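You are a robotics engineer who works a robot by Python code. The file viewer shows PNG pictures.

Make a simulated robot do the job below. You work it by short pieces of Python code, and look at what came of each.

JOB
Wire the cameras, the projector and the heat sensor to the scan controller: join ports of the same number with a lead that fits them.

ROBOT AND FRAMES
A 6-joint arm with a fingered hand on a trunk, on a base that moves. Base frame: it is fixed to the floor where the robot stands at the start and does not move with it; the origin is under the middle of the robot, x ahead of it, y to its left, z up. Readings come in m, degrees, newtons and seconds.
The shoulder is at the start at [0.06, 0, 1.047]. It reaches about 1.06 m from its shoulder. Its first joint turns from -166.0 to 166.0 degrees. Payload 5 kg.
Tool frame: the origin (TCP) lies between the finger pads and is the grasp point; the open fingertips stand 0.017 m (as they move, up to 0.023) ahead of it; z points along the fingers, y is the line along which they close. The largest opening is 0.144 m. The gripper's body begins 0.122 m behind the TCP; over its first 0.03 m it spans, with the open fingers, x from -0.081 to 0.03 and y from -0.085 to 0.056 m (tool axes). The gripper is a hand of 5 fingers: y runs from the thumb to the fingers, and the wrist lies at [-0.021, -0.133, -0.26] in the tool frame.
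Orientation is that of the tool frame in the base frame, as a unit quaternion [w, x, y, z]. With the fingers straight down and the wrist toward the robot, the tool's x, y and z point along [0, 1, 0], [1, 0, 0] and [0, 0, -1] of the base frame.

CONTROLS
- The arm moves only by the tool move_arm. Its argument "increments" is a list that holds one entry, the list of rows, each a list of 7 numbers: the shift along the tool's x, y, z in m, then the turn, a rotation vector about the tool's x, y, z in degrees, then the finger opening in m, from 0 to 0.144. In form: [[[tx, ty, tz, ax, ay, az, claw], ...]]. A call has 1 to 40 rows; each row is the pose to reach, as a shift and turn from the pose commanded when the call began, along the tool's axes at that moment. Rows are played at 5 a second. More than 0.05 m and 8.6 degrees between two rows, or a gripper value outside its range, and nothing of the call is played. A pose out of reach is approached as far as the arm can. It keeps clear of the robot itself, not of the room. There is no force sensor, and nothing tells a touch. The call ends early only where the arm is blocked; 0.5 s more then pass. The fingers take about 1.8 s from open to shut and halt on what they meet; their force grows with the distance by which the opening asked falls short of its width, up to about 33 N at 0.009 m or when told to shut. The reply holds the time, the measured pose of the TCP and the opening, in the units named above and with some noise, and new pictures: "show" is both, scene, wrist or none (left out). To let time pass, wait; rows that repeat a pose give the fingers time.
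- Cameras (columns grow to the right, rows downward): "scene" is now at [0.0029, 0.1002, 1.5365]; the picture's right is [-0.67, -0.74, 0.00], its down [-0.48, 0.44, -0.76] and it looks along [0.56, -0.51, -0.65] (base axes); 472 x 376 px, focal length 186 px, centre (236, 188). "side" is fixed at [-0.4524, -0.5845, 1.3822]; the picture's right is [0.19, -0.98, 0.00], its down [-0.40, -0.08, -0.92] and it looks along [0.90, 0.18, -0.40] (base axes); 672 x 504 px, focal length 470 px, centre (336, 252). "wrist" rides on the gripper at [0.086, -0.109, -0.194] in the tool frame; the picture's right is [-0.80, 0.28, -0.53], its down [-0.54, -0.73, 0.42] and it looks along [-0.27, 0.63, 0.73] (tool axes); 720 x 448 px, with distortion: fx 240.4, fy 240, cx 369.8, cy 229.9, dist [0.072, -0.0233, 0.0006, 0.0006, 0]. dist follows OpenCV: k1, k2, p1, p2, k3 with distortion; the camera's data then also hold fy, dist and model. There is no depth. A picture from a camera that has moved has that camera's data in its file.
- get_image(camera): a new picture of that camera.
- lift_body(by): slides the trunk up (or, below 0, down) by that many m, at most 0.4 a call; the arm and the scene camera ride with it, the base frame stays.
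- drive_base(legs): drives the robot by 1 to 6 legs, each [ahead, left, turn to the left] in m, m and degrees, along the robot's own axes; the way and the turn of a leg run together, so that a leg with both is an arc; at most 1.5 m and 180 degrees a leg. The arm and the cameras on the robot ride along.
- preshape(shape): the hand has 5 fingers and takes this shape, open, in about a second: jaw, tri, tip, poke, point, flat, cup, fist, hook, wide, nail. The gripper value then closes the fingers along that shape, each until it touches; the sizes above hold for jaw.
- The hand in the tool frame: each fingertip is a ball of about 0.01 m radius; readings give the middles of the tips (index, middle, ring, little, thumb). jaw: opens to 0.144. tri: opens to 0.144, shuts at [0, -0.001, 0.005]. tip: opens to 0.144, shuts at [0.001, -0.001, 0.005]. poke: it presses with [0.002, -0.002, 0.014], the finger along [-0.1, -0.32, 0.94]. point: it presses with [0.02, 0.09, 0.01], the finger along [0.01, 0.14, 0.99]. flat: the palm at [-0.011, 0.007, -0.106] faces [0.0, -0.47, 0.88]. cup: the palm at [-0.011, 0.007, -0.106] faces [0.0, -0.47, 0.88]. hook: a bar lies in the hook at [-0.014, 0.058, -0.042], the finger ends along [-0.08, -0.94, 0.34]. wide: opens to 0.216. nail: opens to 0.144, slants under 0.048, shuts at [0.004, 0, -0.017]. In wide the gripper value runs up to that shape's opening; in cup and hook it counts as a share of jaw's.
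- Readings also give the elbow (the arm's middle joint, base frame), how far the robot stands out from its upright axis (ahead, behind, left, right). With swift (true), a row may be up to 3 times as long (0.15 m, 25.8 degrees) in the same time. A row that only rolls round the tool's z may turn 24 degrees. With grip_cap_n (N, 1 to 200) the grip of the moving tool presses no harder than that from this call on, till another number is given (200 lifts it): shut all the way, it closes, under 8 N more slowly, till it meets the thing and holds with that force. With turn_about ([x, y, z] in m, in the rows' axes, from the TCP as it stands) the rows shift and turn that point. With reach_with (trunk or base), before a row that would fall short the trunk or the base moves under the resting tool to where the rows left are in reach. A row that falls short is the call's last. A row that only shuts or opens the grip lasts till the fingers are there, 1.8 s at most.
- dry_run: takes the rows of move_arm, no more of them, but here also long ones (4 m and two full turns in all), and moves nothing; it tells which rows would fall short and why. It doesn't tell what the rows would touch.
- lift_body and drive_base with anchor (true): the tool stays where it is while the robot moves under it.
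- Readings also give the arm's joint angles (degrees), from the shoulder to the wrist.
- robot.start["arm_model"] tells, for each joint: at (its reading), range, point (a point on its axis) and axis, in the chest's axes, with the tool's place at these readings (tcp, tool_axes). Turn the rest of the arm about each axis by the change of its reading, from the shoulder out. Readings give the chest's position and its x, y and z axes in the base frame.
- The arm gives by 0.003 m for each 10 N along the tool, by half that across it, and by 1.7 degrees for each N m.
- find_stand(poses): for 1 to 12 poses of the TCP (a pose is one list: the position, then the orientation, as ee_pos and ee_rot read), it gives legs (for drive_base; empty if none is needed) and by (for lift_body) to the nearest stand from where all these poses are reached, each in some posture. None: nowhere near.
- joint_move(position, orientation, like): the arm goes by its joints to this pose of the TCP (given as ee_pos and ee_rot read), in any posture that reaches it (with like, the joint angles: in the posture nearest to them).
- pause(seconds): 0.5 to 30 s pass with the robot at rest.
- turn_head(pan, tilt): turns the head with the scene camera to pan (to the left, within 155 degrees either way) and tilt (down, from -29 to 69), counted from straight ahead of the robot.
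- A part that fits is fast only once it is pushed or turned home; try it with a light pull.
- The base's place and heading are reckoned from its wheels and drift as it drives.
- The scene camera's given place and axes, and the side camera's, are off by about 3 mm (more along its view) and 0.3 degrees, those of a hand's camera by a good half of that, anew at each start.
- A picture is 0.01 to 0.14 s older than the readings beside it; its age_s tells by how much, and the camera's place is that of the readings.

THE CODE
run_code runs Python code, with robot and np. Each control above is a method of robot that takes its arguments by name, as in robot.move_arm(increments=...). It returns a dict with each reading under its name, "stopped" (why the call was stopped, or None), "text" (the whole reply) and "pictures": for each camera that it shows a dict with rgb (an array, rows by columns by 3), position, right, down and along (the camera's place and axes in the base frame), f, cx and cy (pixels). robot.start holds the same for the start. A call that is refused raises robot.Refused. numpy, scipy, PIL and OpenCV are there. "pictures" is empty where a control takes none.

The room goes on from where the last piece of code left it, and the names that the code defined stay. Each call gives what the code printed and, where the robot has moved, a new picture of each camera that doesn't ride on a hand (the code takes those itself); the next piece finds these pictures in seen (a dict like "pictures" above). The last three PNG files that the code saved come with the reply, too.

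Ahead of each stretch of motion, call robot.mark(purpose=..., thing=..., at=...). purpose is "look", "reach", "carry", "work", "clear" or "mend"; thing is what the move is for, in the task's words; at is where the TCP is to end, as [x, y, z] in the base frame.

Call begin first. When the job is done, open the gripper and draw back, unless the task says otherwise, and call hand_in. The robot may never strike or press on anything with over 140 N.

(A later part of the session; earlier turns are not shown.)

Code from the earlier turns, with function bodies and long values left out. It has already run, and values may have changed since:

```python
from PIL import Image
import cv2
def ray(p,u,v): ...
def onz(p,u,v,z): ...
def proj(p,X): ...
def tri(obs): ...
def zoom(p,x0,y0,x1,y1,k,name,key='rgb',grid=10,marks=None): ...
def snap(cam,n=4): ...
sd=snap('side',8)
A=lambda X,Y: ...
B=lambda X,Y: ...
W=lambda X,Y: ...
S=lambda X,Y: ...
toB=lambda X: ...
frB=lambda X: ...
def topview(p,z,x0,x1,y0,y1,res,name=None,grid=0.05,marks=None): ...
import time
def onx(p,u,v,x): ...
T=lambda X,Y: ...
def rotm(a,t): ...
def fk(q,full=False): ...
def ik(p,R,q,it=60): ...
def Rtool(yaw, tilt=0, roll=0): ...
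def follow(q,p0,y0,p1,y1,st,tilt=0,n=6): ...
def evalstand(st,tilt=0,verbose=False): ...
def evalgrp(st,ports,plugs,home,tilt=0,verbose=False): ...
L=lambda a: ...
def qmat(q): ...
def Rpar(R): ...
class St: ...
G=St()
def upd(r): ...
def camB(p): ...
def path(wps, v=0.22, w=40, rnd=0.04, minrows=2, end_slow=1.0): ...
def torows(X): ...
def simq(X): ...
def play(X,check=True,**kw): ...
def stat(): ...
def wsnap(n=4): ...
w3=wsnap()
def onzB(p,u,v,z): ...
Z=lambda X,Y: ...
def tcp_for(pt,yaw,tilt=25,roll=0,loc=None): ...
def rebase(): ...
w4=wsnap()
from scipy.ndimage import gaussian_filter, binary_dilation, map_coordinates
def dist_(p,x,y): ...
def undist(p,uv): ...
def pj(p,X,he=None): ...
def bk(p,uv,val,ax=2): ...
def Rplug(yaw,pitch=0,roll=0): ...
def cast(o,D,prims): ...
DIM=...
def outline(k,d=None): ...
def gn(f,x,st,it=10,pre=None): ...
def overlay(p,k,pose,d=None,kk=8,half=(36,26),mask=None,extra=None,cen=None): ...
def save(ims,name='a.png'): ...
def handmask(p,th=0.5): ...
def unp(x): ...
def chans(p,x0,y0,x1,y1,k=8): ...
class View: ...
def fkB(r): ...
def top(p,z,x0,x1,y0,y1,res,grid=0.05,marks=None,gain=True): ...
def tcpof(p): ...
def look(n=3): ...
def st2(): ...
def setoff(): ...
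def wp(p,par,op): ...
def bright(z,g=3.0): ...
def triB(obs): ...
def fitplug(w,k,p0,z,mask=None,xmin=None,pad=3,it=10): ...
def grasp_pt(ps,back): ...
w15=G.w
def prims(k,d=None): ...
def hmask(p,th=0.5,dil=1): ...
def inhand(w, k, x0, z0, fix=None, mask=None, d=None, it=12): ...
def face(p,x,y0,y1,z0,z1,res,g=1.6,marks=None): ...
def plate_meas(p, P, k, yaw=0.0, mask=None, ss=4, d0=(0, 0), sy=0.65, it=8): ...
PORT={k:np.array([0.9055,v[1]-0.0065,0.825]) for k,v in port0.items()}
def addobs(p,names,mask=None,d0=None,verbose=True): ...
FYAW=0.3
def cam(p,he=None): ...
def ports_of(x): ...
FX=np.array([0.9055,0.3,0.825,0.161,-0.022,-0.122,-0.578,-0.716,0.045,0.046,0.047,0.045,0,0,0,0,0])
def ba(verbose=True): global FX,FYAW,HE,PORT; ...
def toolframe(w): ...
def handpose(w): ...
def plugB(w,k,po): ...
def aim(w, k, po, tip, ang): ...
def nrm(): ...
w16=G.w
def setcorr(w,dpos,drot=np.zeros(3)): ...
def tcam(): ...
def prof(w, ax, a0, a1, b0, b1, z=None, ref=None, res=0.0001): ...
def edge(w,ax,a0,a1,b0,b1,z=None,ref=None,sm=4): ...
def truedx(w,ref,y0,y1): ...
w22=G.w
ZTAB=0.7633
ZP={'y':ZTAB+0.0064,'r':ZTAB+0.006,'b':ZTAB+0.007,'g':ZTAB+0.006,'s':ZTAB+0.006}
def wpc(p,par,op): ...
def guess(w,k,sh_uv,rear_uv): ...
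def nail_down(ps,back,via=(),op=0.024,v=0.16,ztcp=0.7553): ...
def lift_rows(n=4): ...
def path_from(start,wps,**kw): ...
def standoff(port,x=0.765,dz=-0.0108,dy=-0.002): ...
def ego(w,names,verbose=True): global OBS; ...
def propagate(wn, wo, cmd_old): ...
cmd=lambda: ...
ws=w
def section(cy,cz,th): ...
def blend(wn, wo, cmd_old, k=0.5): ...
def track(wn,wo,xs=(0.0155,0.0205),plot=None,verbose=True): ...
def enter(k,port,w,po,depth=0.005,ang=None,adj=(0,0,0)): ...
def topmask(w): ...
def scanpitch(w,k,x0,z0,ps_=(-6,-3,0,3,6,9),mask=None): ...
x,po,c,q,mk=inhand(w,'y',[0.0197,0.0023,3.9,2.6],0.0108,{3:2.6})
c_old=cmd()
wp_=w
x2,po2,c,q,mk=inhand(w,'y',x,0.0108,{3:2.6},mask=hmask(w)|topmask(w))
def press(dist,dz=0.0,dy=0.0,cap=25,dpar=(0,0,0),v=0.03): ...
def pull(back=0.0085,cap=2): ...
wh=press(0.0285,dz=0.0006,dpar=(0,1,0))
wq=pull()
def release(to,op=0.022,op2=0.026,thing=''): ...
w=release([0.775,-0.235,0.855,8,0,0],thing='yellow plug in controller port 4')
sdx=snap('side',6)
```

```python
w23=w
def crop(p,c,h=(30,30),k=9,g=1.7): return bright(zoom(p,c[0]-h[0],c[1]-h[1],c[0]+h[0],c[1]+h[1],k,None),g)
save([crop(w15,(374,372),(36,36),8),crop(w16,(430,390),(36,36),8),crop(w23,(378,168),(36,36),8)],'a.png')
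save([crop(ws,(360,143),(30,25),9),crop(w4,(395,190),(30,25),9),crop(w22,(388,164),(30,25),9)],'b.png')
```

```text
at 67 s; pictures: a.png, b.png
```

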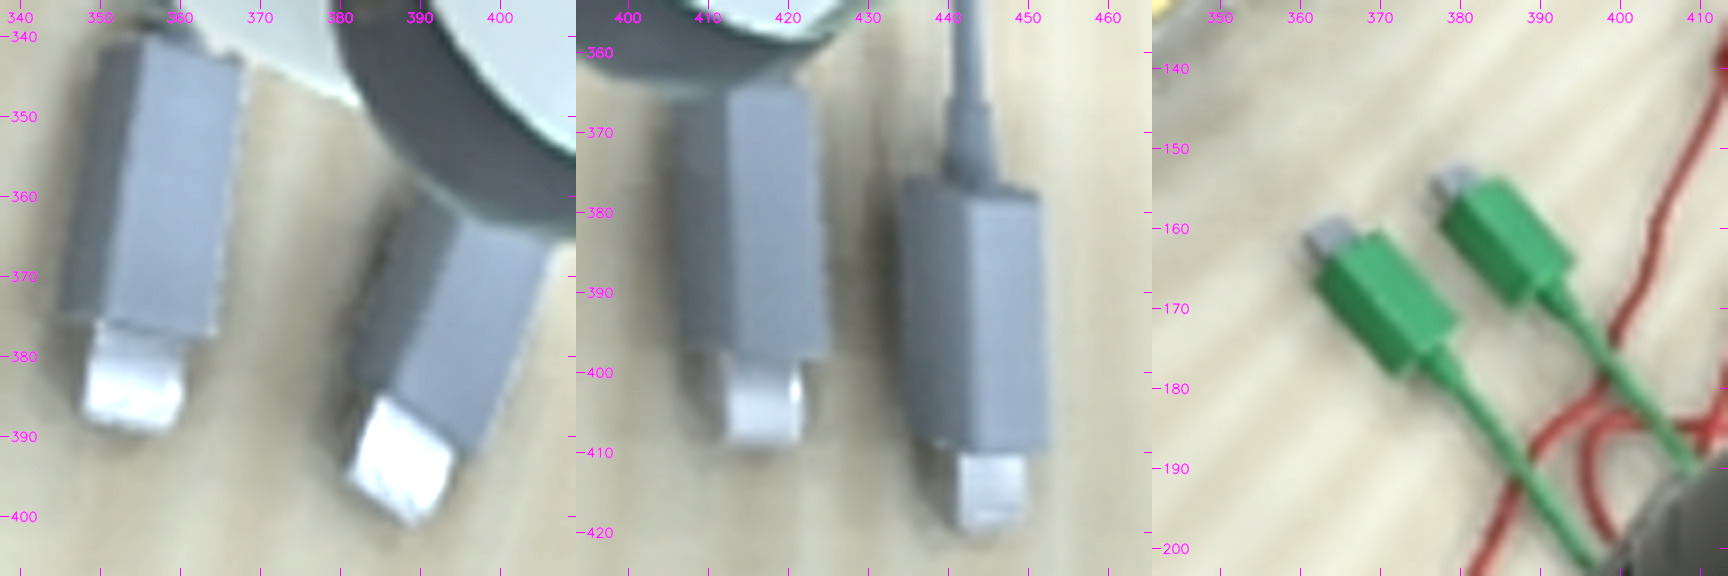

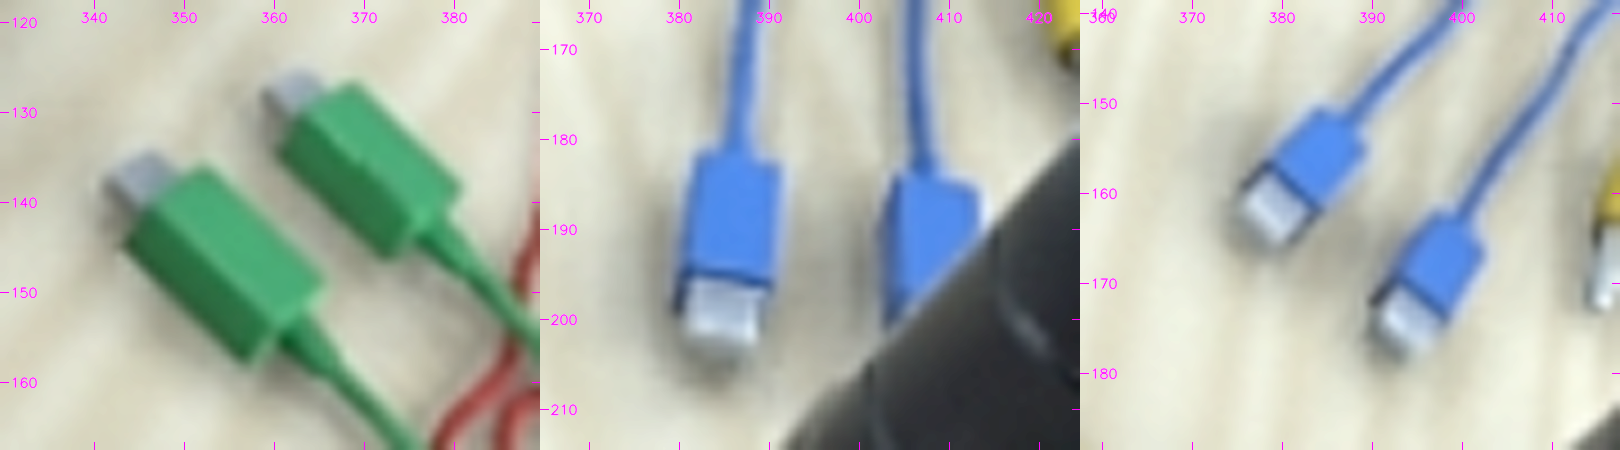

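```python
def prims(k,d=None):
    d=DIM[k] if d is None else d;t='c' if k in 'yr' else 'b';n=0.0016 if k=='y' else 0.001
    P=[(1,t,-d[3],0,d[4],d[5]),(2,t,0,d[0]-n,d[1],d[2]),(3,'c',-d[3]-0.004,-d[3],0.0040,0),(3,'c',-d[3]-0.008,-d[3],0.0034,0),(3,'c',-d[3]-0.011,-d[3],0.0028,0),(3,'c',-d[3]-0.016,-d[3],0.0021,0)]
    if k=='y': P+=[(2,t,0,d[0]-0.0007,d[1]*0.8,0),(2,t,0,d[0],d[1]*0.5,0)]
    else: P+=[(2,t,0,d[0],d[1]-0.0005,d[2]-0.0005)]
    return P
def outline(k,d=None):
    d=DIM[k] if d is None else d;out=[]
    for x0,x1,a,b in ((-d[3],0,d[4],d[5]),(0,d[0],d[1],d[2])):
        if k in 'yr':
            t=np.linspace(0,2*np.pi,25);out.append(np.array([[x,a*np.cos(u),a*np.sin(u)] for x in (x0,x1) for u in t]))
        else: out.append(np.array([[x,y,z] for x in (x0,x1) for y in (-a,a) for z in (-b,b)]))
    return out
ViewC=View
LW=1.0
class View(ViewC):
    def __init__(S_,p,k,pose,mask=None,pad=4,ss=4,xmin=None,sig=None):
        ViewC.__init__(S_,p,k,pose,mask,pad,ss,xmin,sig);x0,y0,x1,y1=S_.box
        Y=p['rgb'][y0:y1,x0:x1].astype(float)@[.299,.587,.114];S_.ok=(np.ones(Y.shape) if mask is None else ~mask[y0:y1,x0:x1]).astype(np.float32)
        S_.den=gaussian_filter(S_.ok,1.6)+1e-6;S_.gain=90/np.median(Y[S_.m]);Y=np.minimum(Y,1.7*np.median(Y[S_.m]))
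        S_.yl=S_.hp(Y[...,None]*S_.gain)[:,0];S_.y=S_.y*S_.gain;S_.wl=np.ones(len(S_.yl))
    def hp(S_,F): return (F-gaussian_filter(F*S_.ok[...,None],(1.6,1.6,0))/S_.den[...,None])[S_.m]
    def res(S_,k,pose,d=None):
        c,Rc=cam(S_.p);R=Rplug(*pose[3:6]);lab,N,_=cast(R.T@(c-pose[:3]),S_.D@(R.T@Rc).T,prims(k,d));F=[]
        for l in (1,2):
            a=lab==l;fx=np.abs(N[:,0])>.5
            if k in 'yr': b=a&~fx;F+=[a&fx,b,b*N[:,1],b*N[:,2]]
            else: F+=[a&fx,a&(N[:,1]>.5),a&(N[:,1]<-.5),a&(N[:,2]>.5)]
        F+=[lab==3,(lab==1)|(lab==3),lab==2,lab==0]
        F=np.stack(F,1).astype(np.float32).reshape(S_.h,S_.ss,S_.w,S_.ss,-1).mean((1,3))
        Fc=gaussian_filter(F[...,9:]*S_.Y[...,None],(S_.sig,S_.sig,0))[S_.m]
        A_=Fc*S_.wt[:,None];y=S_.y*S_.wt[:,None];co=np.linalg.solve(A_.T@A_+1e-3*np.eye(3),A_.T@y);rc=A_@co-y
        B_=S_.hp(gaussian_filter(F[...,:9],(0.55,0.55,0)))*S_.wl[:,None];yl=S_.yl*S_.wl;cl=np.linalg.solve(B_.T@B_+1e-3*np.eye(9),B_.T@yl)
        return np.c_[rc*(0.6 if k!='s' else 1),LW*(B_@cl-yl)].ravel()
    def reweight(S_,k,pose,d=None):
        S_.wt[:]=1;S_.wl[:]=1;r=S_.res(k,pose,d).reshape(-1,3);e=np.linalg.norm(r[:,:2],axis=1);el=np.abs(r[:,2]);S_.rms=(round(float(np.sqrt((e**2).mean())),2),round(float(np.sqrt((el**2).mean())),2))
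        S_.wt=1/np.sqrt(1+(e/max(2.0*np.median(e),1.2))**2);S_.wl=1/np.sqrt(1+(el/3.0)**2)
def overlay(p,k,pose,d=None,kk=8,half=(36,26),mask=None,extra=None,cen=None):
    R=Rplug(*pose[3:6]);c=pj(p,pose[:3]+R@[-0.004,0,0]) if cen is None else cen
    x0=int(max(c[0]-half[0],0));y0=int(max(c[1]-half[1],0))
    z=zoom(p,x0,y0,x0+2*half[0],y0+2*half[1],kk,None,grid=0)
    g=min(2.6,215/np.percentile(z,98));z=np.ascontiguousarray(np.clip(z*g,0,255).astype(np.uint8));cc=R.T@(cam(p)[0]-pose[:3])
    P=lambda o:((pj(p,o@R.T+pose[:3])-[x0,y0]+.5)*kk*16).astype(np.int32)
    for o in outline(k,d):
        cv2.polylines(z,[cv2.convexHull(P(o))],True,(255,0,255),1,cv2.LINE_AA,4)
        if len(o)==8: cv2.polylines(z,[P(o[[1,3,7,5]])],True,(255,0,255),1,cv2.LINE_AA,4)
    if extra is not None:
        for e in extra: cv2.polylines(z,[((pj(p,e)-[x0,y0]+.5)*kk*16).astype(np.int32)],True,(0,255,255),1,cv2.LINE_AA,4)
    if mask is not None:
        mm=cv2.resize(mask[y0:y0+2*half[1],x0:x0+2*half[0]].astype(np.uint8),None,fx=kk,fy=kk,interpolation=cv2.INTER_NEAREST)
        cv2.drawContours(z,cv2.findContours(mm,cv2.RETR_LIST,cv2.CHAIN_APPROX_SIMPLE)[0],-1,(0,160,0),1)
    o=np.zeros((2*half[1]*kk,2*half[0]*kk,3),np.uint8);o[:z.shape[0],:z.shape[1]]=z
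    return o
def fitdims(k,items,d0,it=14):
    # items: (picture, (x,y,yaw), mask); plugs lie flat on the bench
    DIM[k]=list(d0);rnd=k in 'yr'
    def un(x,i):
        d=[x[0],x[1],x[1],x[3],x[4],x[4]] if rnd else x[:6]
        return np.array([x[6+3*i],x[7+3*i],ZTAB+d[5],x[8+3*i],0,0]),d
    x0=np.r_[d0,np.concatenate([a[1] for a in items])]
    for rep in range(2):
        V=[View(a[0],k,un(x0,i)[0],a[2],pad=3,ss=3) for i,a in enumerate(items)];cache={}
        def f(x):
            out=[]
            for i,v in enumerate(V):
                po_,d=un(x,i);key=(i,tuple(po_),tuple(d))
                if key not in cache: cache[key]=v.res(k,po_,d)
                out.append(cache[key])
            return np.r_[np.concatenate(out),(x[:6]-d0)/0.001]
        def pre(x): cache.clear();[v.reweight(k,*un(x,i)) for i,v in enumerate(V)]
        x0,sg=gn(f,x0,[4e-4,2.5e-4,2.5e-4,4e-4,3e-4,3e-4]+[4e-4,4e-4,1]*len(items),it//2,pre);DIM[k]=list(un(x0,0)[1])
    print(k,(np.array(DIM[k])*1000).round(2),(sg[:6]*1000).round(2),[v.rms for v in V],x0[6:].round(4))
    return [overlay(a[0],k,*un(x0,i),half=(24,28),kk=7) for i,a in enumerate(items)]
def g3(w,k,a,b): p=guess(w,k,a,b);return p[[0,1,3]]
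def boxmask(x0,y0,x1,y1): m=np.zeros((448,720),bool);m[y0:y1,x0:x1]=True;return m
t0=time.time()
o1=fitdims('s',[(w15,g3(w15,'s',(354.5,376.5),(359,341)),boxmask(364,300,420,343)|boxmask(300,300,420,339)),(w16,g3(w16,'s',(444,409.5),(443,377)),None),(w16,g3(w16,'s',(415.5,398),(414.5,364)),boxmask(380,340,440,368))],[0.012,0.006,0.0022,0.034,0.008,0.0065])
o2=fitdims('g',[(ws,g3(ws,'g',(348,141),(361,153)),None),(ws,g3(ws,'g',(364.3,131),(376.5,142.3)),None),(w23,g3(w23,'g',(365.5,164),(375.5,175)),None)],[0.01,0.007,0.0022,0.034,0.01,0.0065])
save(o1+o2[:2]);print(time.time()-t0)
```

```text
s [ 9.    6.14  0.97 29.6   7.71  5.25] [0.06 0.03 0.06 0.1  0.03 0.05] [(2.15, 4.45), (1.77, 4.61), (1.99, 3.77)] [  0.7206   0.1409 100.6049   0.6816   0.1418  94.9587   0.7218   0.1409 101.306 ]
g [ 8.83  7.57  1.7  29.03  9.76  5.51] [0.14 0.14 0.14 0.1  0.06 0.04] [(1.66, 4.29), (1.98, 5.1), (1.61, 4.42)] [  0.851   -0.482  -10.0948   0.8373  -0.5319  -9.0455   0.8504  -0.4822 -10.5956]
41.39421629905701
at 67 s; pictures: a.png
```

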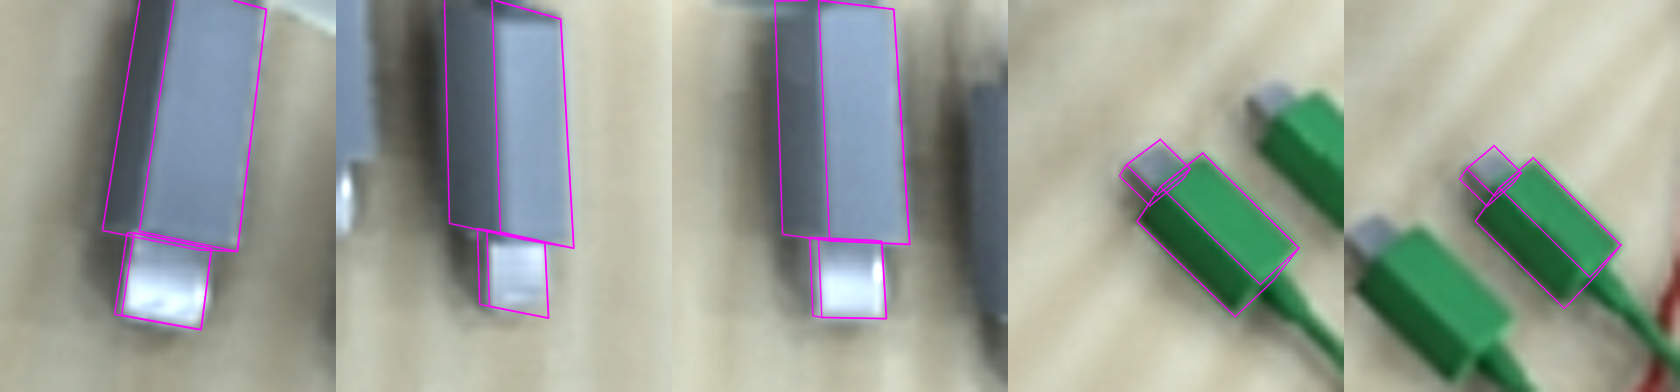

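```python
DIM['s']=[0.009,0.006,0.0022,0.030,0.0078,0.0053];DIM['g']=[0.009,0.007,0.0022,0.0295,0.0098,0.0055]
ZP['s']=ZTAB+0.0053;ZP['g']=ZTAB+0.0055
robot.mark(purpose='reach',thing='grey lead, first plug',at=L(frB([0.688,0.118,0.756])))
X=path([wpc([0.72,0.02,0.86],[65,0,0],0.028),wpc([0.690,0.118,0.795],[94,0,0],0.028)],v=0.2,rnd=0.08);print(len(X),simq(X))
play(X);look();st2();w=G.w
zoom(w,240,160,480,400,4,'w.png',grid=20)
```

```text
14 {'err': np.float64(0.0), 'smin': np.float64(0.027), 'dq': array([ 2.,  4.,  0.,  6., 12.,  5., 14.]), 'q': array([ -1.,   2.,   0., 129.,   5.,  14., -15.]), 'lo': array([ -1.,   1.,   0.,  84., -58.,  14., -15.]), 'hi': array([ 18.,  28.,   0., 129.,   5.,  65.,  65.])}
t 70.4 tcp [0.6898 0.118  0.7961] [94.26 -0.37 -0.16] dev mm [0.9 0.3 0.1] [ 0.26 -0.27 -0.11] open 0.026 tips [  4.1  23.8 -16.1   4.  -24.9 -18. ]
at 70 s; pictures: scene, side, w.png
```

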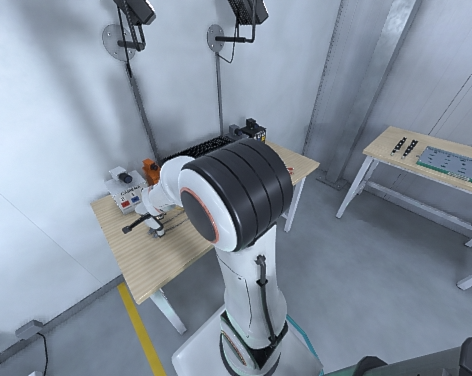

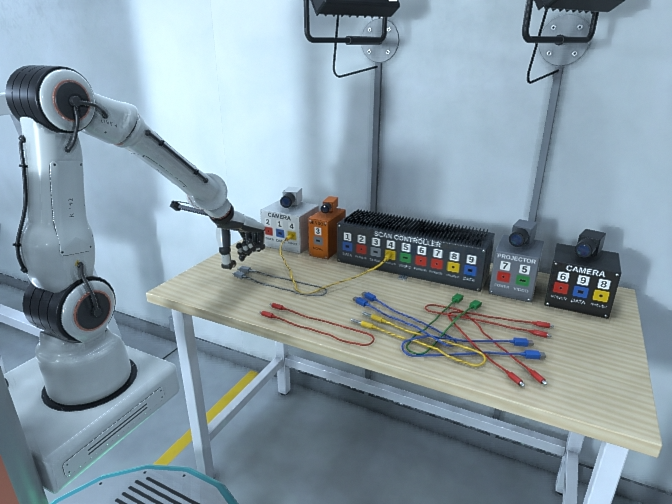

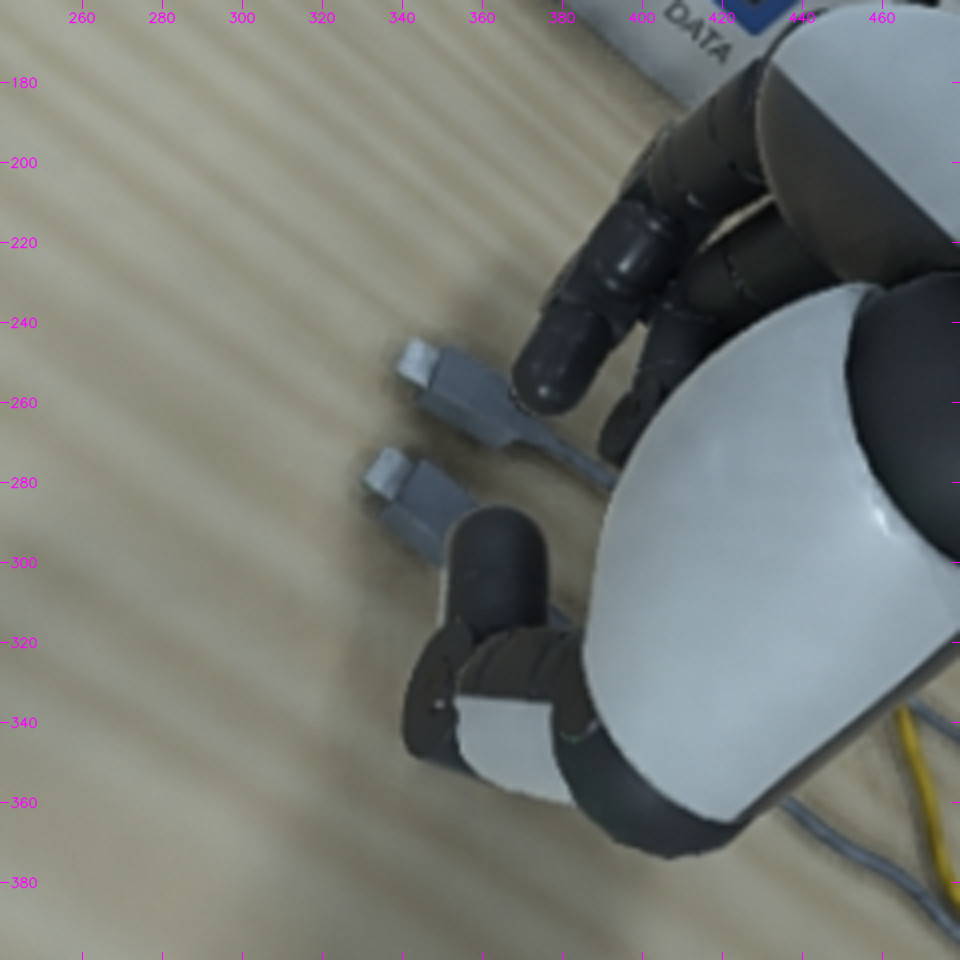

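```python
def nailmask(w,dil=1):
    # fingers as capsules from the tip readings plus the fixed thumb base
    m=np.zeros((448,720),np.uint8);q=toolframe(w);t=w['tips']*[1,-1,-1]
    for c,e,r in ((t[0],t[0]+[0,-0.03,0.014],0.0092),(t[1],t[1]+[-0.005,0.032,0.008],0.0102)):
        for a in np.linspace(0,1,12):
            X=c+(e-c)*a;uv=pj(q,X);rr=240*r/((X-cam(q)[0])@cam(q)[1][:,2]);cv2.circle(m,tuple((uv*16).round().astype(int)),int(rr*16),1,-1,cv2.LINE_8,4)
    cv2.fillPoly(m,[np.array([[388,305],[391,285],[399,262],[420,235],[430,165],[470,158],[720,250],[720,448],[600,448],[500,315],[400,355],[376,335]])],1)
    m[310:350,340:400]=1
    return binary_dilation(m,iterations=dil)
mk=nailmask(w)
pa,rm=fitplug(w,'s',guess(w,'s',(347,253),(368,266)),ZP['s'],mk);print(pa,rm)
pb,rm=fitplug(w,'s',guess(w,'s',(340,282),(361,298)),ZP['s'],mk);print(pb,rm)
save([overlay(w,'s',pa,mask=mk),overlay(w,'s',pb,mask=mk)])
sdx=snap('side',6);zoom(sdx,205,215,285,290,9,'b.png')
```

```text
[ 0.7222  0.1392  0.7686 97.4227  0.      0.    ] (2.47, 4.48)
[ 0.6885  0.1316  0.7686 85.5437  0.      0.    ] (2.53, 4.44)
at 70 s; pictures: a.png, b.png
```

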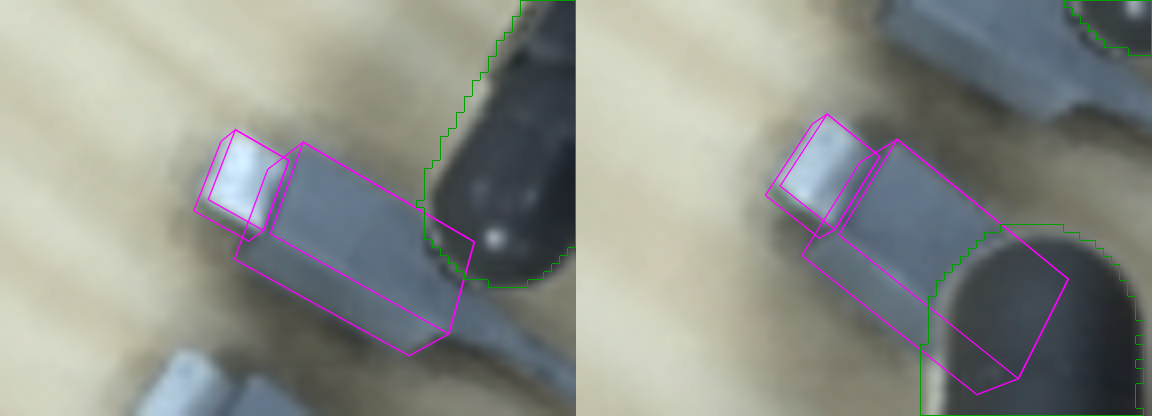

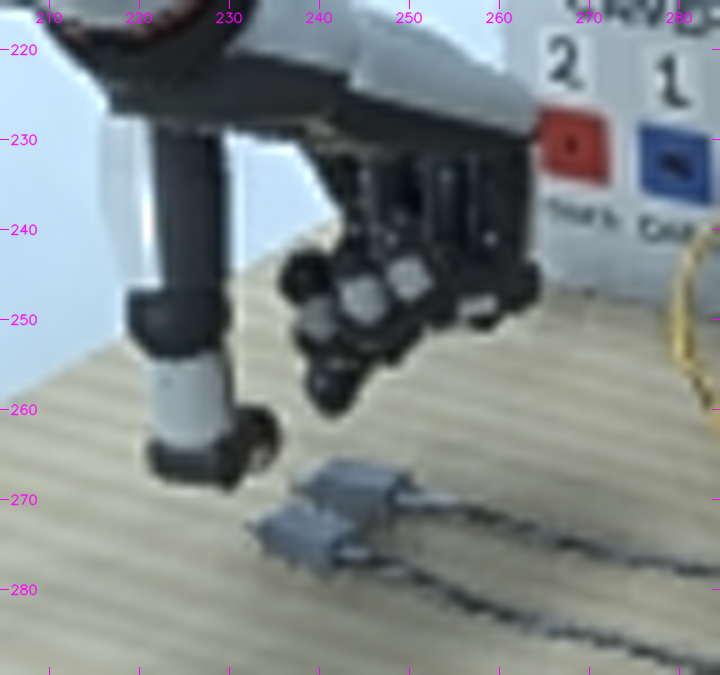

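```python
def rake_down(ps,back,yaw,hw,rake=0.012,ztcp=0.7545,op=0.028,h0=0.0068,via=(),v=0.08):
    g=grasp_pt(ps,back);Rl=Rplug(yaw);left=Rl[:,1];inner=op/2+0.0012
    p=g-0.004*Rl[:,0]+left*(inner-hw-0.0025);p[2]=ztcp;par=[yaw,0,0]
    return path(list(via)+[wpc(p+[0,0,0.024],par,op),wpc(p+[0,0,h0+0.001],par,op),wpc(p+left*rake,par,op)],v=v,rnd=[0.06]*len(via)+[0.01,0.003],end_slow=1.6)
X=rake_down(pb,0.020,81,0.0082,v=0.04);print(len(X),simq(X))
play(X);look();st2();wa=G.w
save([overlay(wa,'s',pb,cen=(360,275),half=(45,40),kk=7)])
```

```text
10 {'err': np.float64(0.0001), 'smin': np.float64(0.021), 'dq': array([ 1.,  1.,  0.,  1., 20.,  1., 24.]), 'q': array([ -4.,   4.,   0., 135., -61.,  11.,  66.]), 'lo': array([ -4.,   2.,   0., 129., -61.,  11., -17.]), 'hi': array([ -1.,   5.,   0., 135.,   7.,  13.,  66.])}
t 72.8 tcp [0.6709 0.111  0.7575] [80.97  0.25 -0.59] dev mm [2.  0.9 2. ] [-0.03  0.35 -0.54] open 0.0292 tips [  2.9  24.8 -15.6   4.  -24.9 -18. ]
at 73 s; pictures: scene, side, a.png
```

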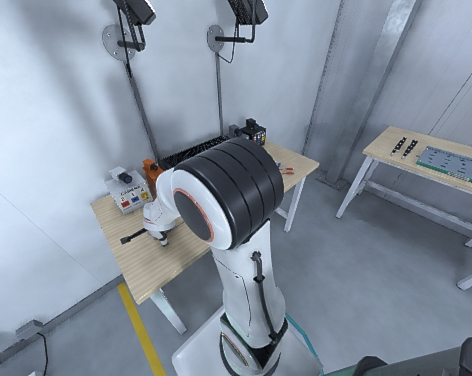

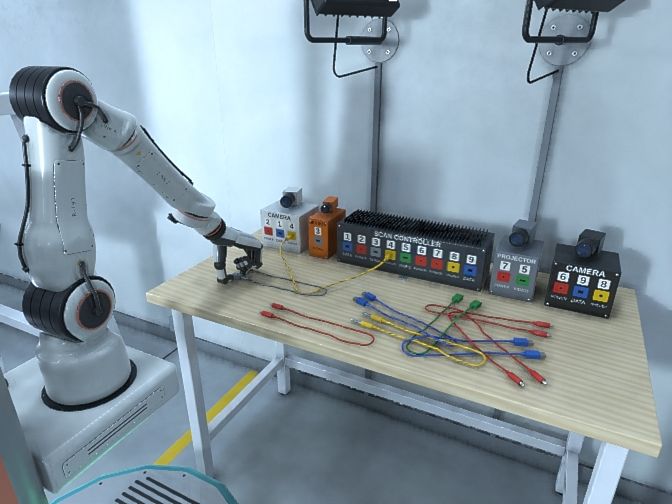

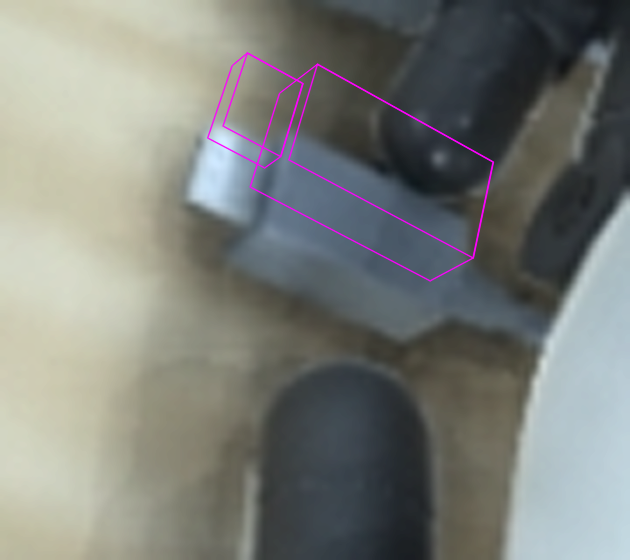

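```python
play([np.r_[G.cp,G.cpar,0.0]],grip_cap_n=5);look();st2();wa=G.w
play([np.r_[G.cp,G.cpar,0.0]]*2,grip_cap_n=20);look();st2();wb=G.w
def fit6(w,k,p0,free,mask=None,prior=None,it=12,d=None):
    p0=np.array(p0,float);v=View(w,k,p0,mask,pad=3);st=np.array([4e-4,4e-4,5e-4,1,1.5,1.5])[free]
    def un(x): p=p0.copy();p[free]=x;return p
    f=lambda x:np.r_[v.res(k,un(x),d),[] if prior is None else prior(un(x))]
    x,sg=gn(f,p0[free],st,it,lambda x:v.reweight(k,un(x),d));return un(x),sg,v.rms
ov=[]
for w in (wa,wb):
    q=toolframe(w);mk=nailmask(w);z=ZP['s']-tcpof(w)[0][2]
    po,sg,rm=fit6(q,'s',[0.025,0.002,z,3,0,0],[0,1,3],mk);print(po,rm)
    po,sg,rm=fit6(q,'s',po,[0,1,3,4,5],mk);print(po,sg,rm);ov.append(overlay(q,'s',po,mask=mk))
save(ov)
```

```text
t 74.4 tcp [0.6692 0.11   0.7545] [81.06  0.06  0.  ] dev mm [ 0.3 -0.1 -1. ] [0.06 0.16 0.05] open 0.012 tips [  4.3  15.  -16.9   3.2 -19.1 -18.5]
t 75.2 tcp [0.6692 0.11   0.7546] [81.03  0.07 -0.01] dev mm [ 0.3 -0.  -0.9] [0.03 0.17 0.04] open 0.0101 tips [  4.3  15.  -16.9   4.2 -17.2 -17.8]
[0.0224 0.0056 0.0141 7.4146 0.     0.    ] (2.88, 4.57)
[0.0224 0.0057 0.0141 9.2578 2.837  4.7154] [0.0001 0.0001 0.341  0.4706 1.5696] (2.77, 5.05)
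[0.0228 0.0038 0.014  4.0916 0.     0.    ] (3.32, 4.69)
[0.0228 0.0038 0.014  5.6098 2.5913 8.4107] [0.0001 0.0001 0.4435 0.5403 1.5772] (3.07, 5.12)
at 75 s; pictures: scene, side, a.png
```

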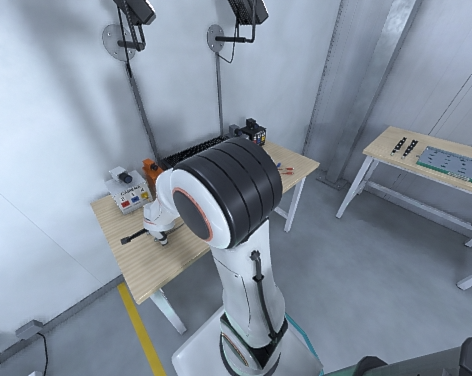

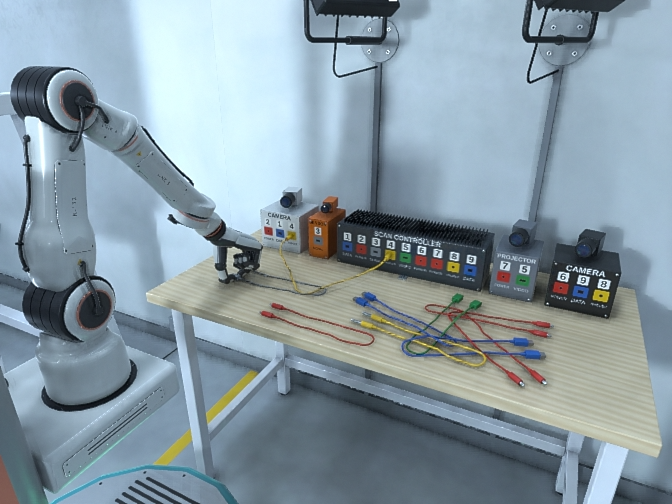

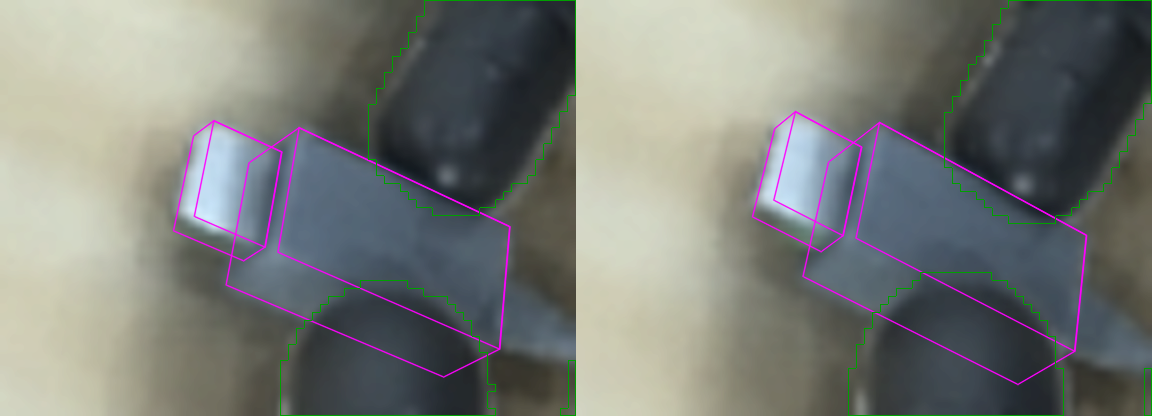

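```python
for p0 in ([0.851,-0.482,0.7688,-10,0,0],[0.8373,-0.5319,0.7688,-9,0,0]):
    V=[View(a,'g',np.array(p0),None,pad=3,sig=(1.2 if a is not sd else 0.9)) for a in (ws,w3,sd,w15)]
    un=lambda x:np.r_[x,0,0]
    x,sg=gn(lambda x:np.concatenate([v.res('g',un(x)) for v in V]),p0[:4],[5e-4]*3+[1],10,lambda x:[v.reweight('g',un(x)) for v in V]);print(x,sg,[v.rms for v in V])
for p0,vs in (([0.8335,-0.128,0.7697,-32,0,0],(w3,sd)),([0.8077,-0.165,0.7697,-27,0,0],(w3,sd))):
    V=[View(a,'y',np.array(p0),None,pad=3,sig=(1.2 if a is not sd else 0.9)) for a in vs]
    x,sg=gn(lambda x:np.concatenate([v.res('y',un(x)) for v in V]),p0[:4],[5e-4]*3+[1],10,lambda x:[v.reweight('y',un(x)) for v in V]);print(x,sg,[v.rms for v in V])
q=toolframe(wb);mk=nailmask(wb)
print(fit6(q,'s',[0.0228,0.003,0.013,4,0,0],[0,1,2,3],mk))
t=wb['tips']*[1,-1,-1];print(pj(q,t))
Image.fromarray(np.vstack([face(p,0.9055,-0.10,0.2,0.752,0.80,0.0002) for p in (w3,w15)])).save('a.png')
save([bright(zoom(wb,330,240,400,310,10,None,marks=pj(q,t)),2.2)],'b.png')
```

```text
[ 0.8511 -0.4822  0.7686 -9.9826] [0.0001 0.0001 0.0001 0.2497] [(1.65, 4.61), (2.53, 5.8), (1.97, 6.78), (4.48, 8.32)]
[ 0.8375 -0.5319  0.7689 -9.5462] [0.0001 0.0001 0.0001 0.3234] [(2.04, 5.07), (2.81, 4.52), (3.29, 8.27), (6.15, 5.21)]
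[  0.8331  -0.1272   0.7687 -31.769 ] [0.0001 0.0001 0.0001 0.2475] [(1.54, 3.66), (1.67, 6.95)]
[  0.8067  -0.1638   0.768  -27.3242] [0.0001 0.0001 0.0001 0.2642] [(1.16, 4.07), (1.32, 6.05)]
(array([0.0215, 0.0013, 0.0097, 4.7282, 0.    , 0.    ]), array([0.0002, 0.0003, 0.0004, 0.2406]), (3.25, 4.79))
[[374.5095 259.6854]
 [365.0829 289.4849]]
at 75 s; pictures: a.png, b.png
```

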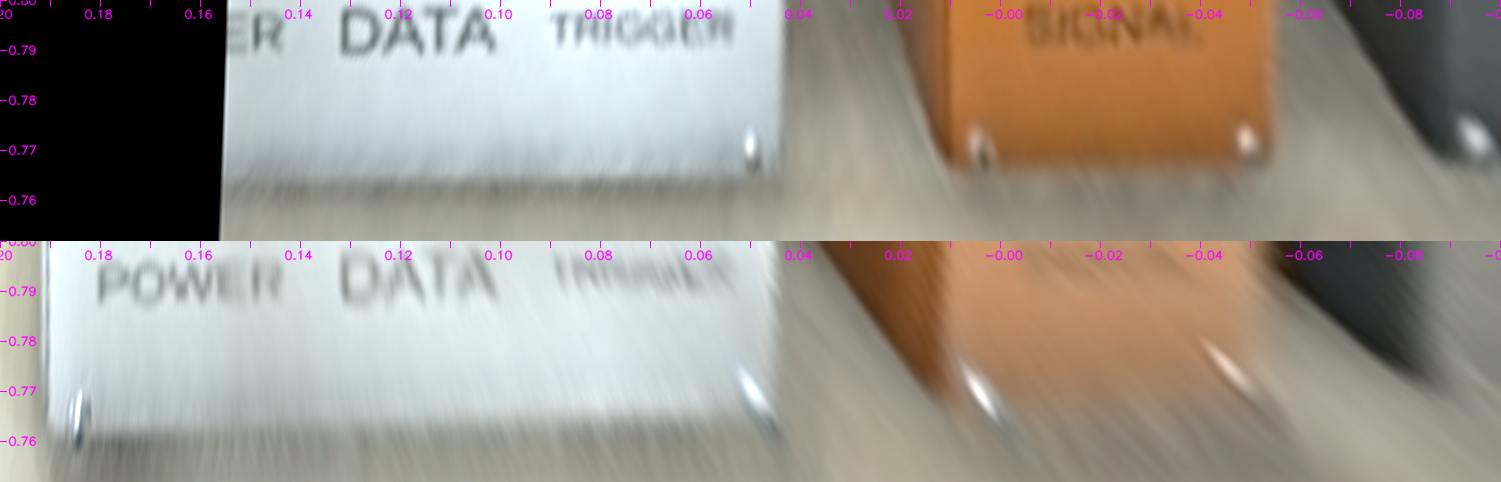

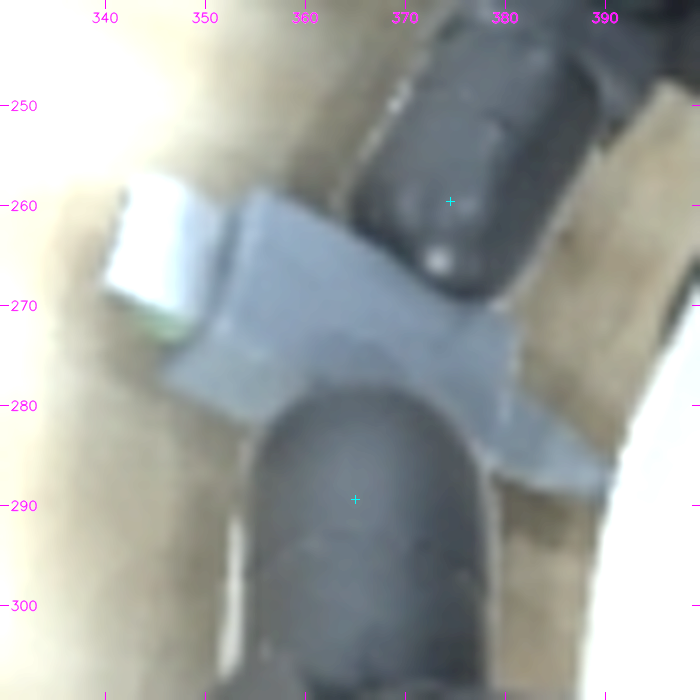

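```python
left=Rplug(G.cpar[0])[:,1]
play([np.r_[G.cp+left*a+[0,0,-b],G.cpar,0.0] for a,b in ((0.003,0.001),(0.007,0.003),(0.009,0.0045))],grip_cap_n=1.5);look();st2();wa=G.w
play([np.r_[G.cp,G.cpar,0.0]]*2,grip_cap_n=20);look();st2();wb=G.w
ov=[]
for w in (wa,wb):
    q=toolframe(w);mk=nailmask(w)
    po,sg,rm=fit6(q,'s',[0.022,0.001,0.012,4,0,0],[0,1,2,3],mk);print(po,rm);ov.append(overlay(q,'s',po,mask=mk))
save(ov)
```

```text
t 76.3 tcp [0.6631 0.1108 0.754 ] [81.    0.21 -0.29] dev mm [ 3.  -0.6  3. ] [-0.    0.31 -0.24] open 0.0122 tips [  4.9  15.  -15.9   3.4 -17.6 -17.3]
t 77.2 tcp [0.6627 0.1109 0.7541] [81.01  0.19 -0.29] dev mm [ 2.7 -0.6  3.1] [ 0.01  0.29 -0.24] open 0.0116 tips [  4.9  15.  -15.9   4.5 -17.1 -17.9]
[0.0212 0.0014 0.0092 5.481  0.     0.    ] (2.78, 5.05)
[0.0217 0.0011 0.0098 5.4688 0.     0.    ] (3.25, 4.61)
at 77 s; pictures: scene, side, a.png
```

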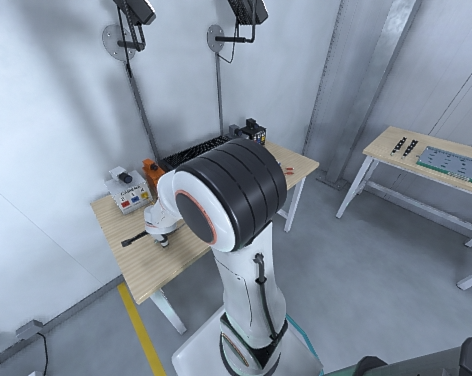

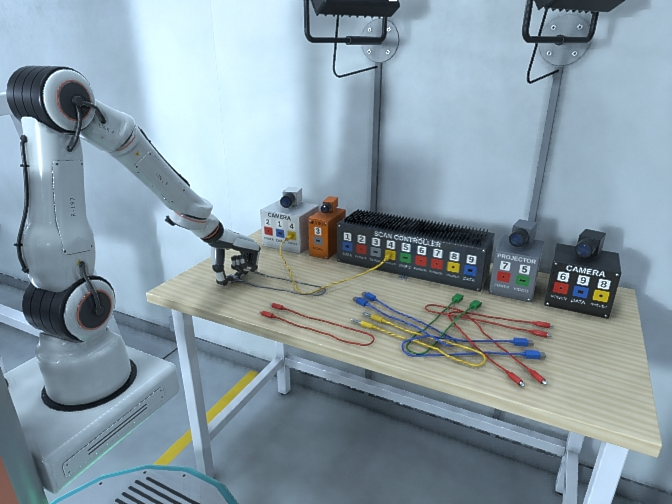

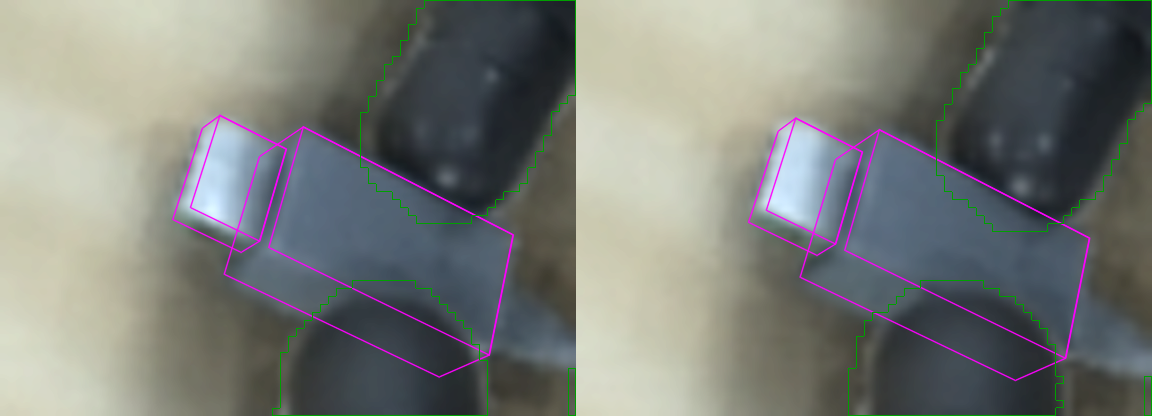

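```python
po_t=po.copy()
so=standoff('C3',dz=-0.0098,dy=0.001);so[3]=-4.5
robot.mark(purpose='carry',thing='grey lead, first plug to controller port 3',at=L(frB(so[:3])))
X0=lift_rows(3)
X=np.vstack([X0,path_from(X0[-1],[[*(G.cp+[0.012,-0.01,0.075]),72,0,0,0],wpc([0.74,-0.11,0.845],[20,0,0],0),so],v=0.15,w=38,rnd=[0.04,0.06])]);print(len(X),simq(X))
play(X);look(5);st2();w=G.w;ws=w
q=toolframe(w);mk=nailmask(w)
po,sg,rm=fit6(q,'s',po_t,[0,1,2,3],mk);print(po,rm)
po6,sg,rm=fit6(q,'s',po,[0,1,2,3,4,5],mk);print(po6,sg,rm)
zoom(w,0,0,560,448,2,'w.png',grid=20);save([overlay(q,'s',po_t),overlay(q,'s',po),overlay(q,'s',po6)])
```

```text
19 {'err': np.float64(0.0), 'smin': np.float64(0.021), 'dq': array([2., 4., 0., 5., 6., 7., 6.]), 'q': array([ 15.,  33.,   0.,  85., -62.,  73.,  78.]), 'lo': array([ -6.,  -2.,   0.,  85., -65.,  10.,  51.]), 'hi': array([ 15.,  33.,   0., 136., -47.,  73.,  78.])}
t 81.4 tcp [ 0.7664 -0.2155  0.8118] [-4.35 -0.04 -0.16] dev mm [ 2.5 -0.4 -1. ] [ 0.15  0.06 -0.11] open 0.0099 tips [  5.2  13.5 -16.4   2.9 -16.6 -17.7]
[0.0206 0.0007 0.0088 6.779  0.     0.    ] (11.65, 6.41)
[ 0.021   0.0006  0.0094  2.4524 -5.7553 24.4922] [0.0003 0.0004 0.0007 0.5923 0.896  1.1123] (9.83, 6.54)
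at 81 s; pictures: scene, side, w.png, a.png
```

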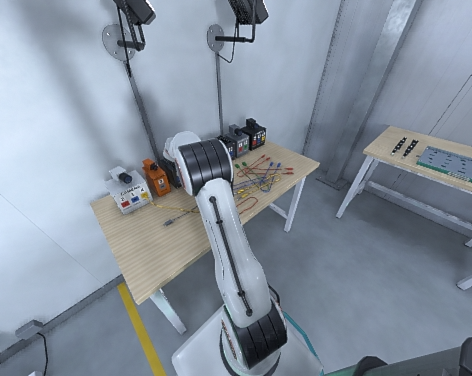

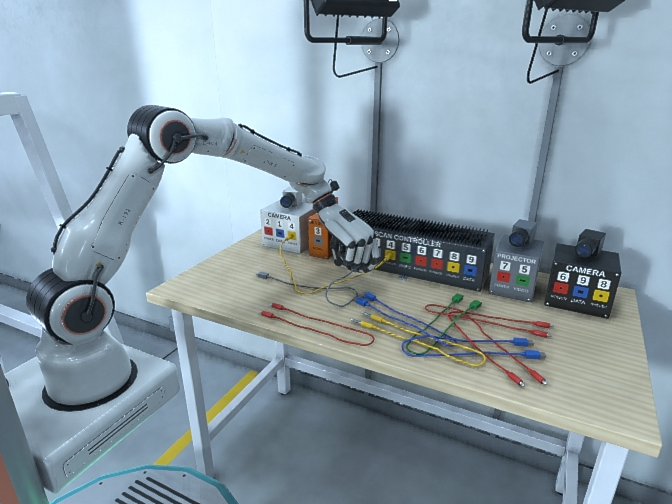

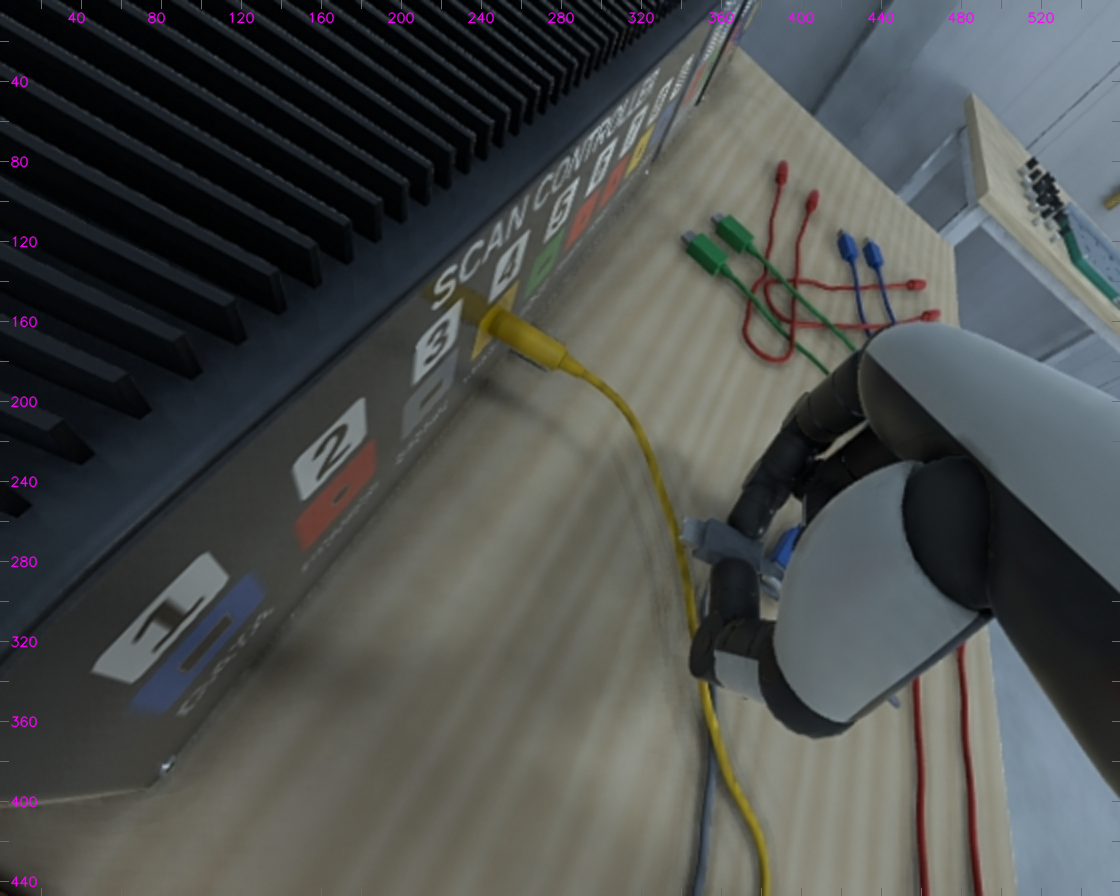

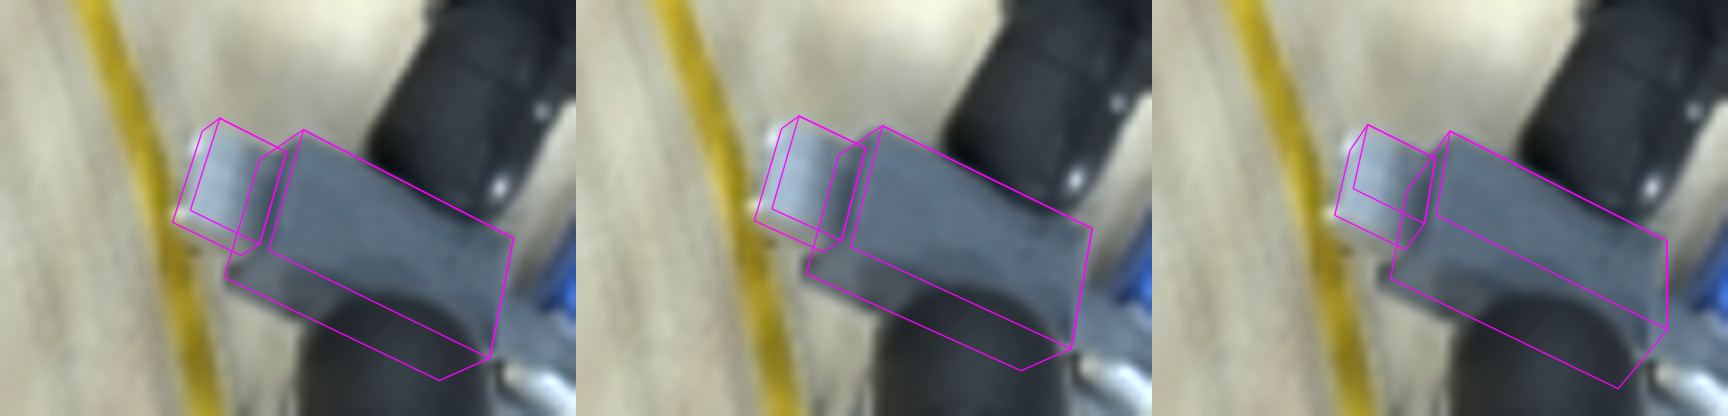

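```python
def clutter(w,k):
    im=w['rgb'].astype(float);Y=im@[.299,.587,.114]+6;cr=(im[...,0]-Y+6)/Y;cb=(im[...,2]-Y+6)/Y
    M={'y':(cb<-0.33),'r':(cr>0.25)&(cb>-0.33),'b':(cb>0.35),'g':(cr<-0.2)&(cb<0.1)}
    m=np.zeros(Y.shape,bool)
    for a,b in M.items():
        if a!=k: m|=b
    return binary_dilation(m,iterations=2)
def fullmask(w,k,top_=False):
    m=nailmask(w)|clutter(w,k)
    return m|topmask(w) if top_ else m
def hand_fit(w,k,p0,ref,top_=False,sy=0.0006,sz=0.0006,sp=2.0,sr=2.0,show=True):
    # plug pose in the hand; soft priors on the pinch point's height and on pitch and roll
    q=toolframe(w);mk=fullmask(w,k,top_)
    def prior(p):
        ax=Rplug(*p[3:])[:,0];c=p[:3]-ax*(p[0]-0.004)/ax[0]
        return 14*np.array([(c[2]-ref[0])/sz,(p[4]-ref[1])/sp,(p[5]-ref[2])/sr])
    po,sg,rm=fit6(q,k,p0,[0,1,2,3,4]+([] if k in 'yr' else [5]),mk,prior)
    ax=Rplug(*po[3:])[:,0];c=po[:3]-ax*(po[0]-0.004)/ax[0]
    print('in hand',(po[:3]*1000).round(2),po[3:].round(2),'pinch',(c[1:]*1000).round(2),'tip',((po[:3]+ax*DIM[k][0])*1000).round(2),'sg',sg[3:].round(1),rm)
    G.ov=overlay(q,k,po,mask=mk,half=(42,28))
    return po
po=hand_fit(ws,'s',po_t,(0.0098,0,0));o1=G.ov
ego(ws,['C1','C2','C3','C5','C6','C7','C8'])
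def approach(k,port,ws,po,s_=0.028,ang=None,via=()):
    tgt=aim(ws,k,po,PORT[port]-s_*nrm(),[FYAW,0,0] if ang is None else ang);c_old=cmd()
    X=path(list(via)+[[*tgt,G.copen]],v=0.09);play(X);look(6);st2();w=G.w;blend(w,ws,c_old);track(w,ws,xs=[(0.006,0.012),(0.0155,0.0205)] if port[0]!='C' else (0.0155,0.0205));return w
w=approach('s','C3',ws,po)
po=hand_fit(w,'s',po,(0.0098,0,0),True);print(plugB(w,'s',po),PORT['C3'])
save([o1,G.ov])
```

```text
in hand [21.25  1.52  9.44] [ 6.49 -1.19  0.29] pinch [-0.44  9.8 ] tip [30.19  2.54  9.25] sg [0.4 0.4 0.6] (3.73, 5.74)
resid [('C1', [-0.03, -0.06], 0.11), ('C2', [0.01, 0.19], 0.1), ('C3', [0.02, -0.17], 0.12), ('C5', [-0.1, 0.02], 0.15), ('C6', [0.29, -0.17], 0.2), ('C7', [-0.1, 0.54], 0.4), ('C8', [-0.04, 0.08], 0.18)]
corr mm [-0.14  0.6   0.06] [ 0.034  0.003 -0.06 ] face [0.9061 0.3694 0.8213] [45.05 45.93 47.64 44.88]
t 83.3 tcp [ 0.8474 -0.2161  0.8114] [-6.28  1.14  0.19] dev mm [ 0.1 -0.  -1. ] [-0.07 -0.02  0.27] open 0.0096 tips [  5.2  13.5 -16.4   2.9 -16.6 -17.7]
cmd-vs-read mm [ 1.71  1.92 -0.49] [-0.35 -0.03  0.16]
track n 25 dy,dz mm [-0.08 -0.79] roll 0.05 last [-0.1  -0.14 -0.32] tip sig mm [0.24 0.16] rms deg 0.046 angles [19. 65.]
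in hand [21.7   1.74  9.65] [5.28 0.36 0.51] pinch [0.11 9.54] tip [30.66  2.57  9.71] sg [0.2 0.4 0.6] (4.34, 5.96)
(array([ 0.8789, -0.2162,  0.8209]), array([-0.944 ,  1.5328,  0.4917])) [ 0.9076 -0.2161  0.8213]
at 83 s; pictures: scene, side, a.png
```

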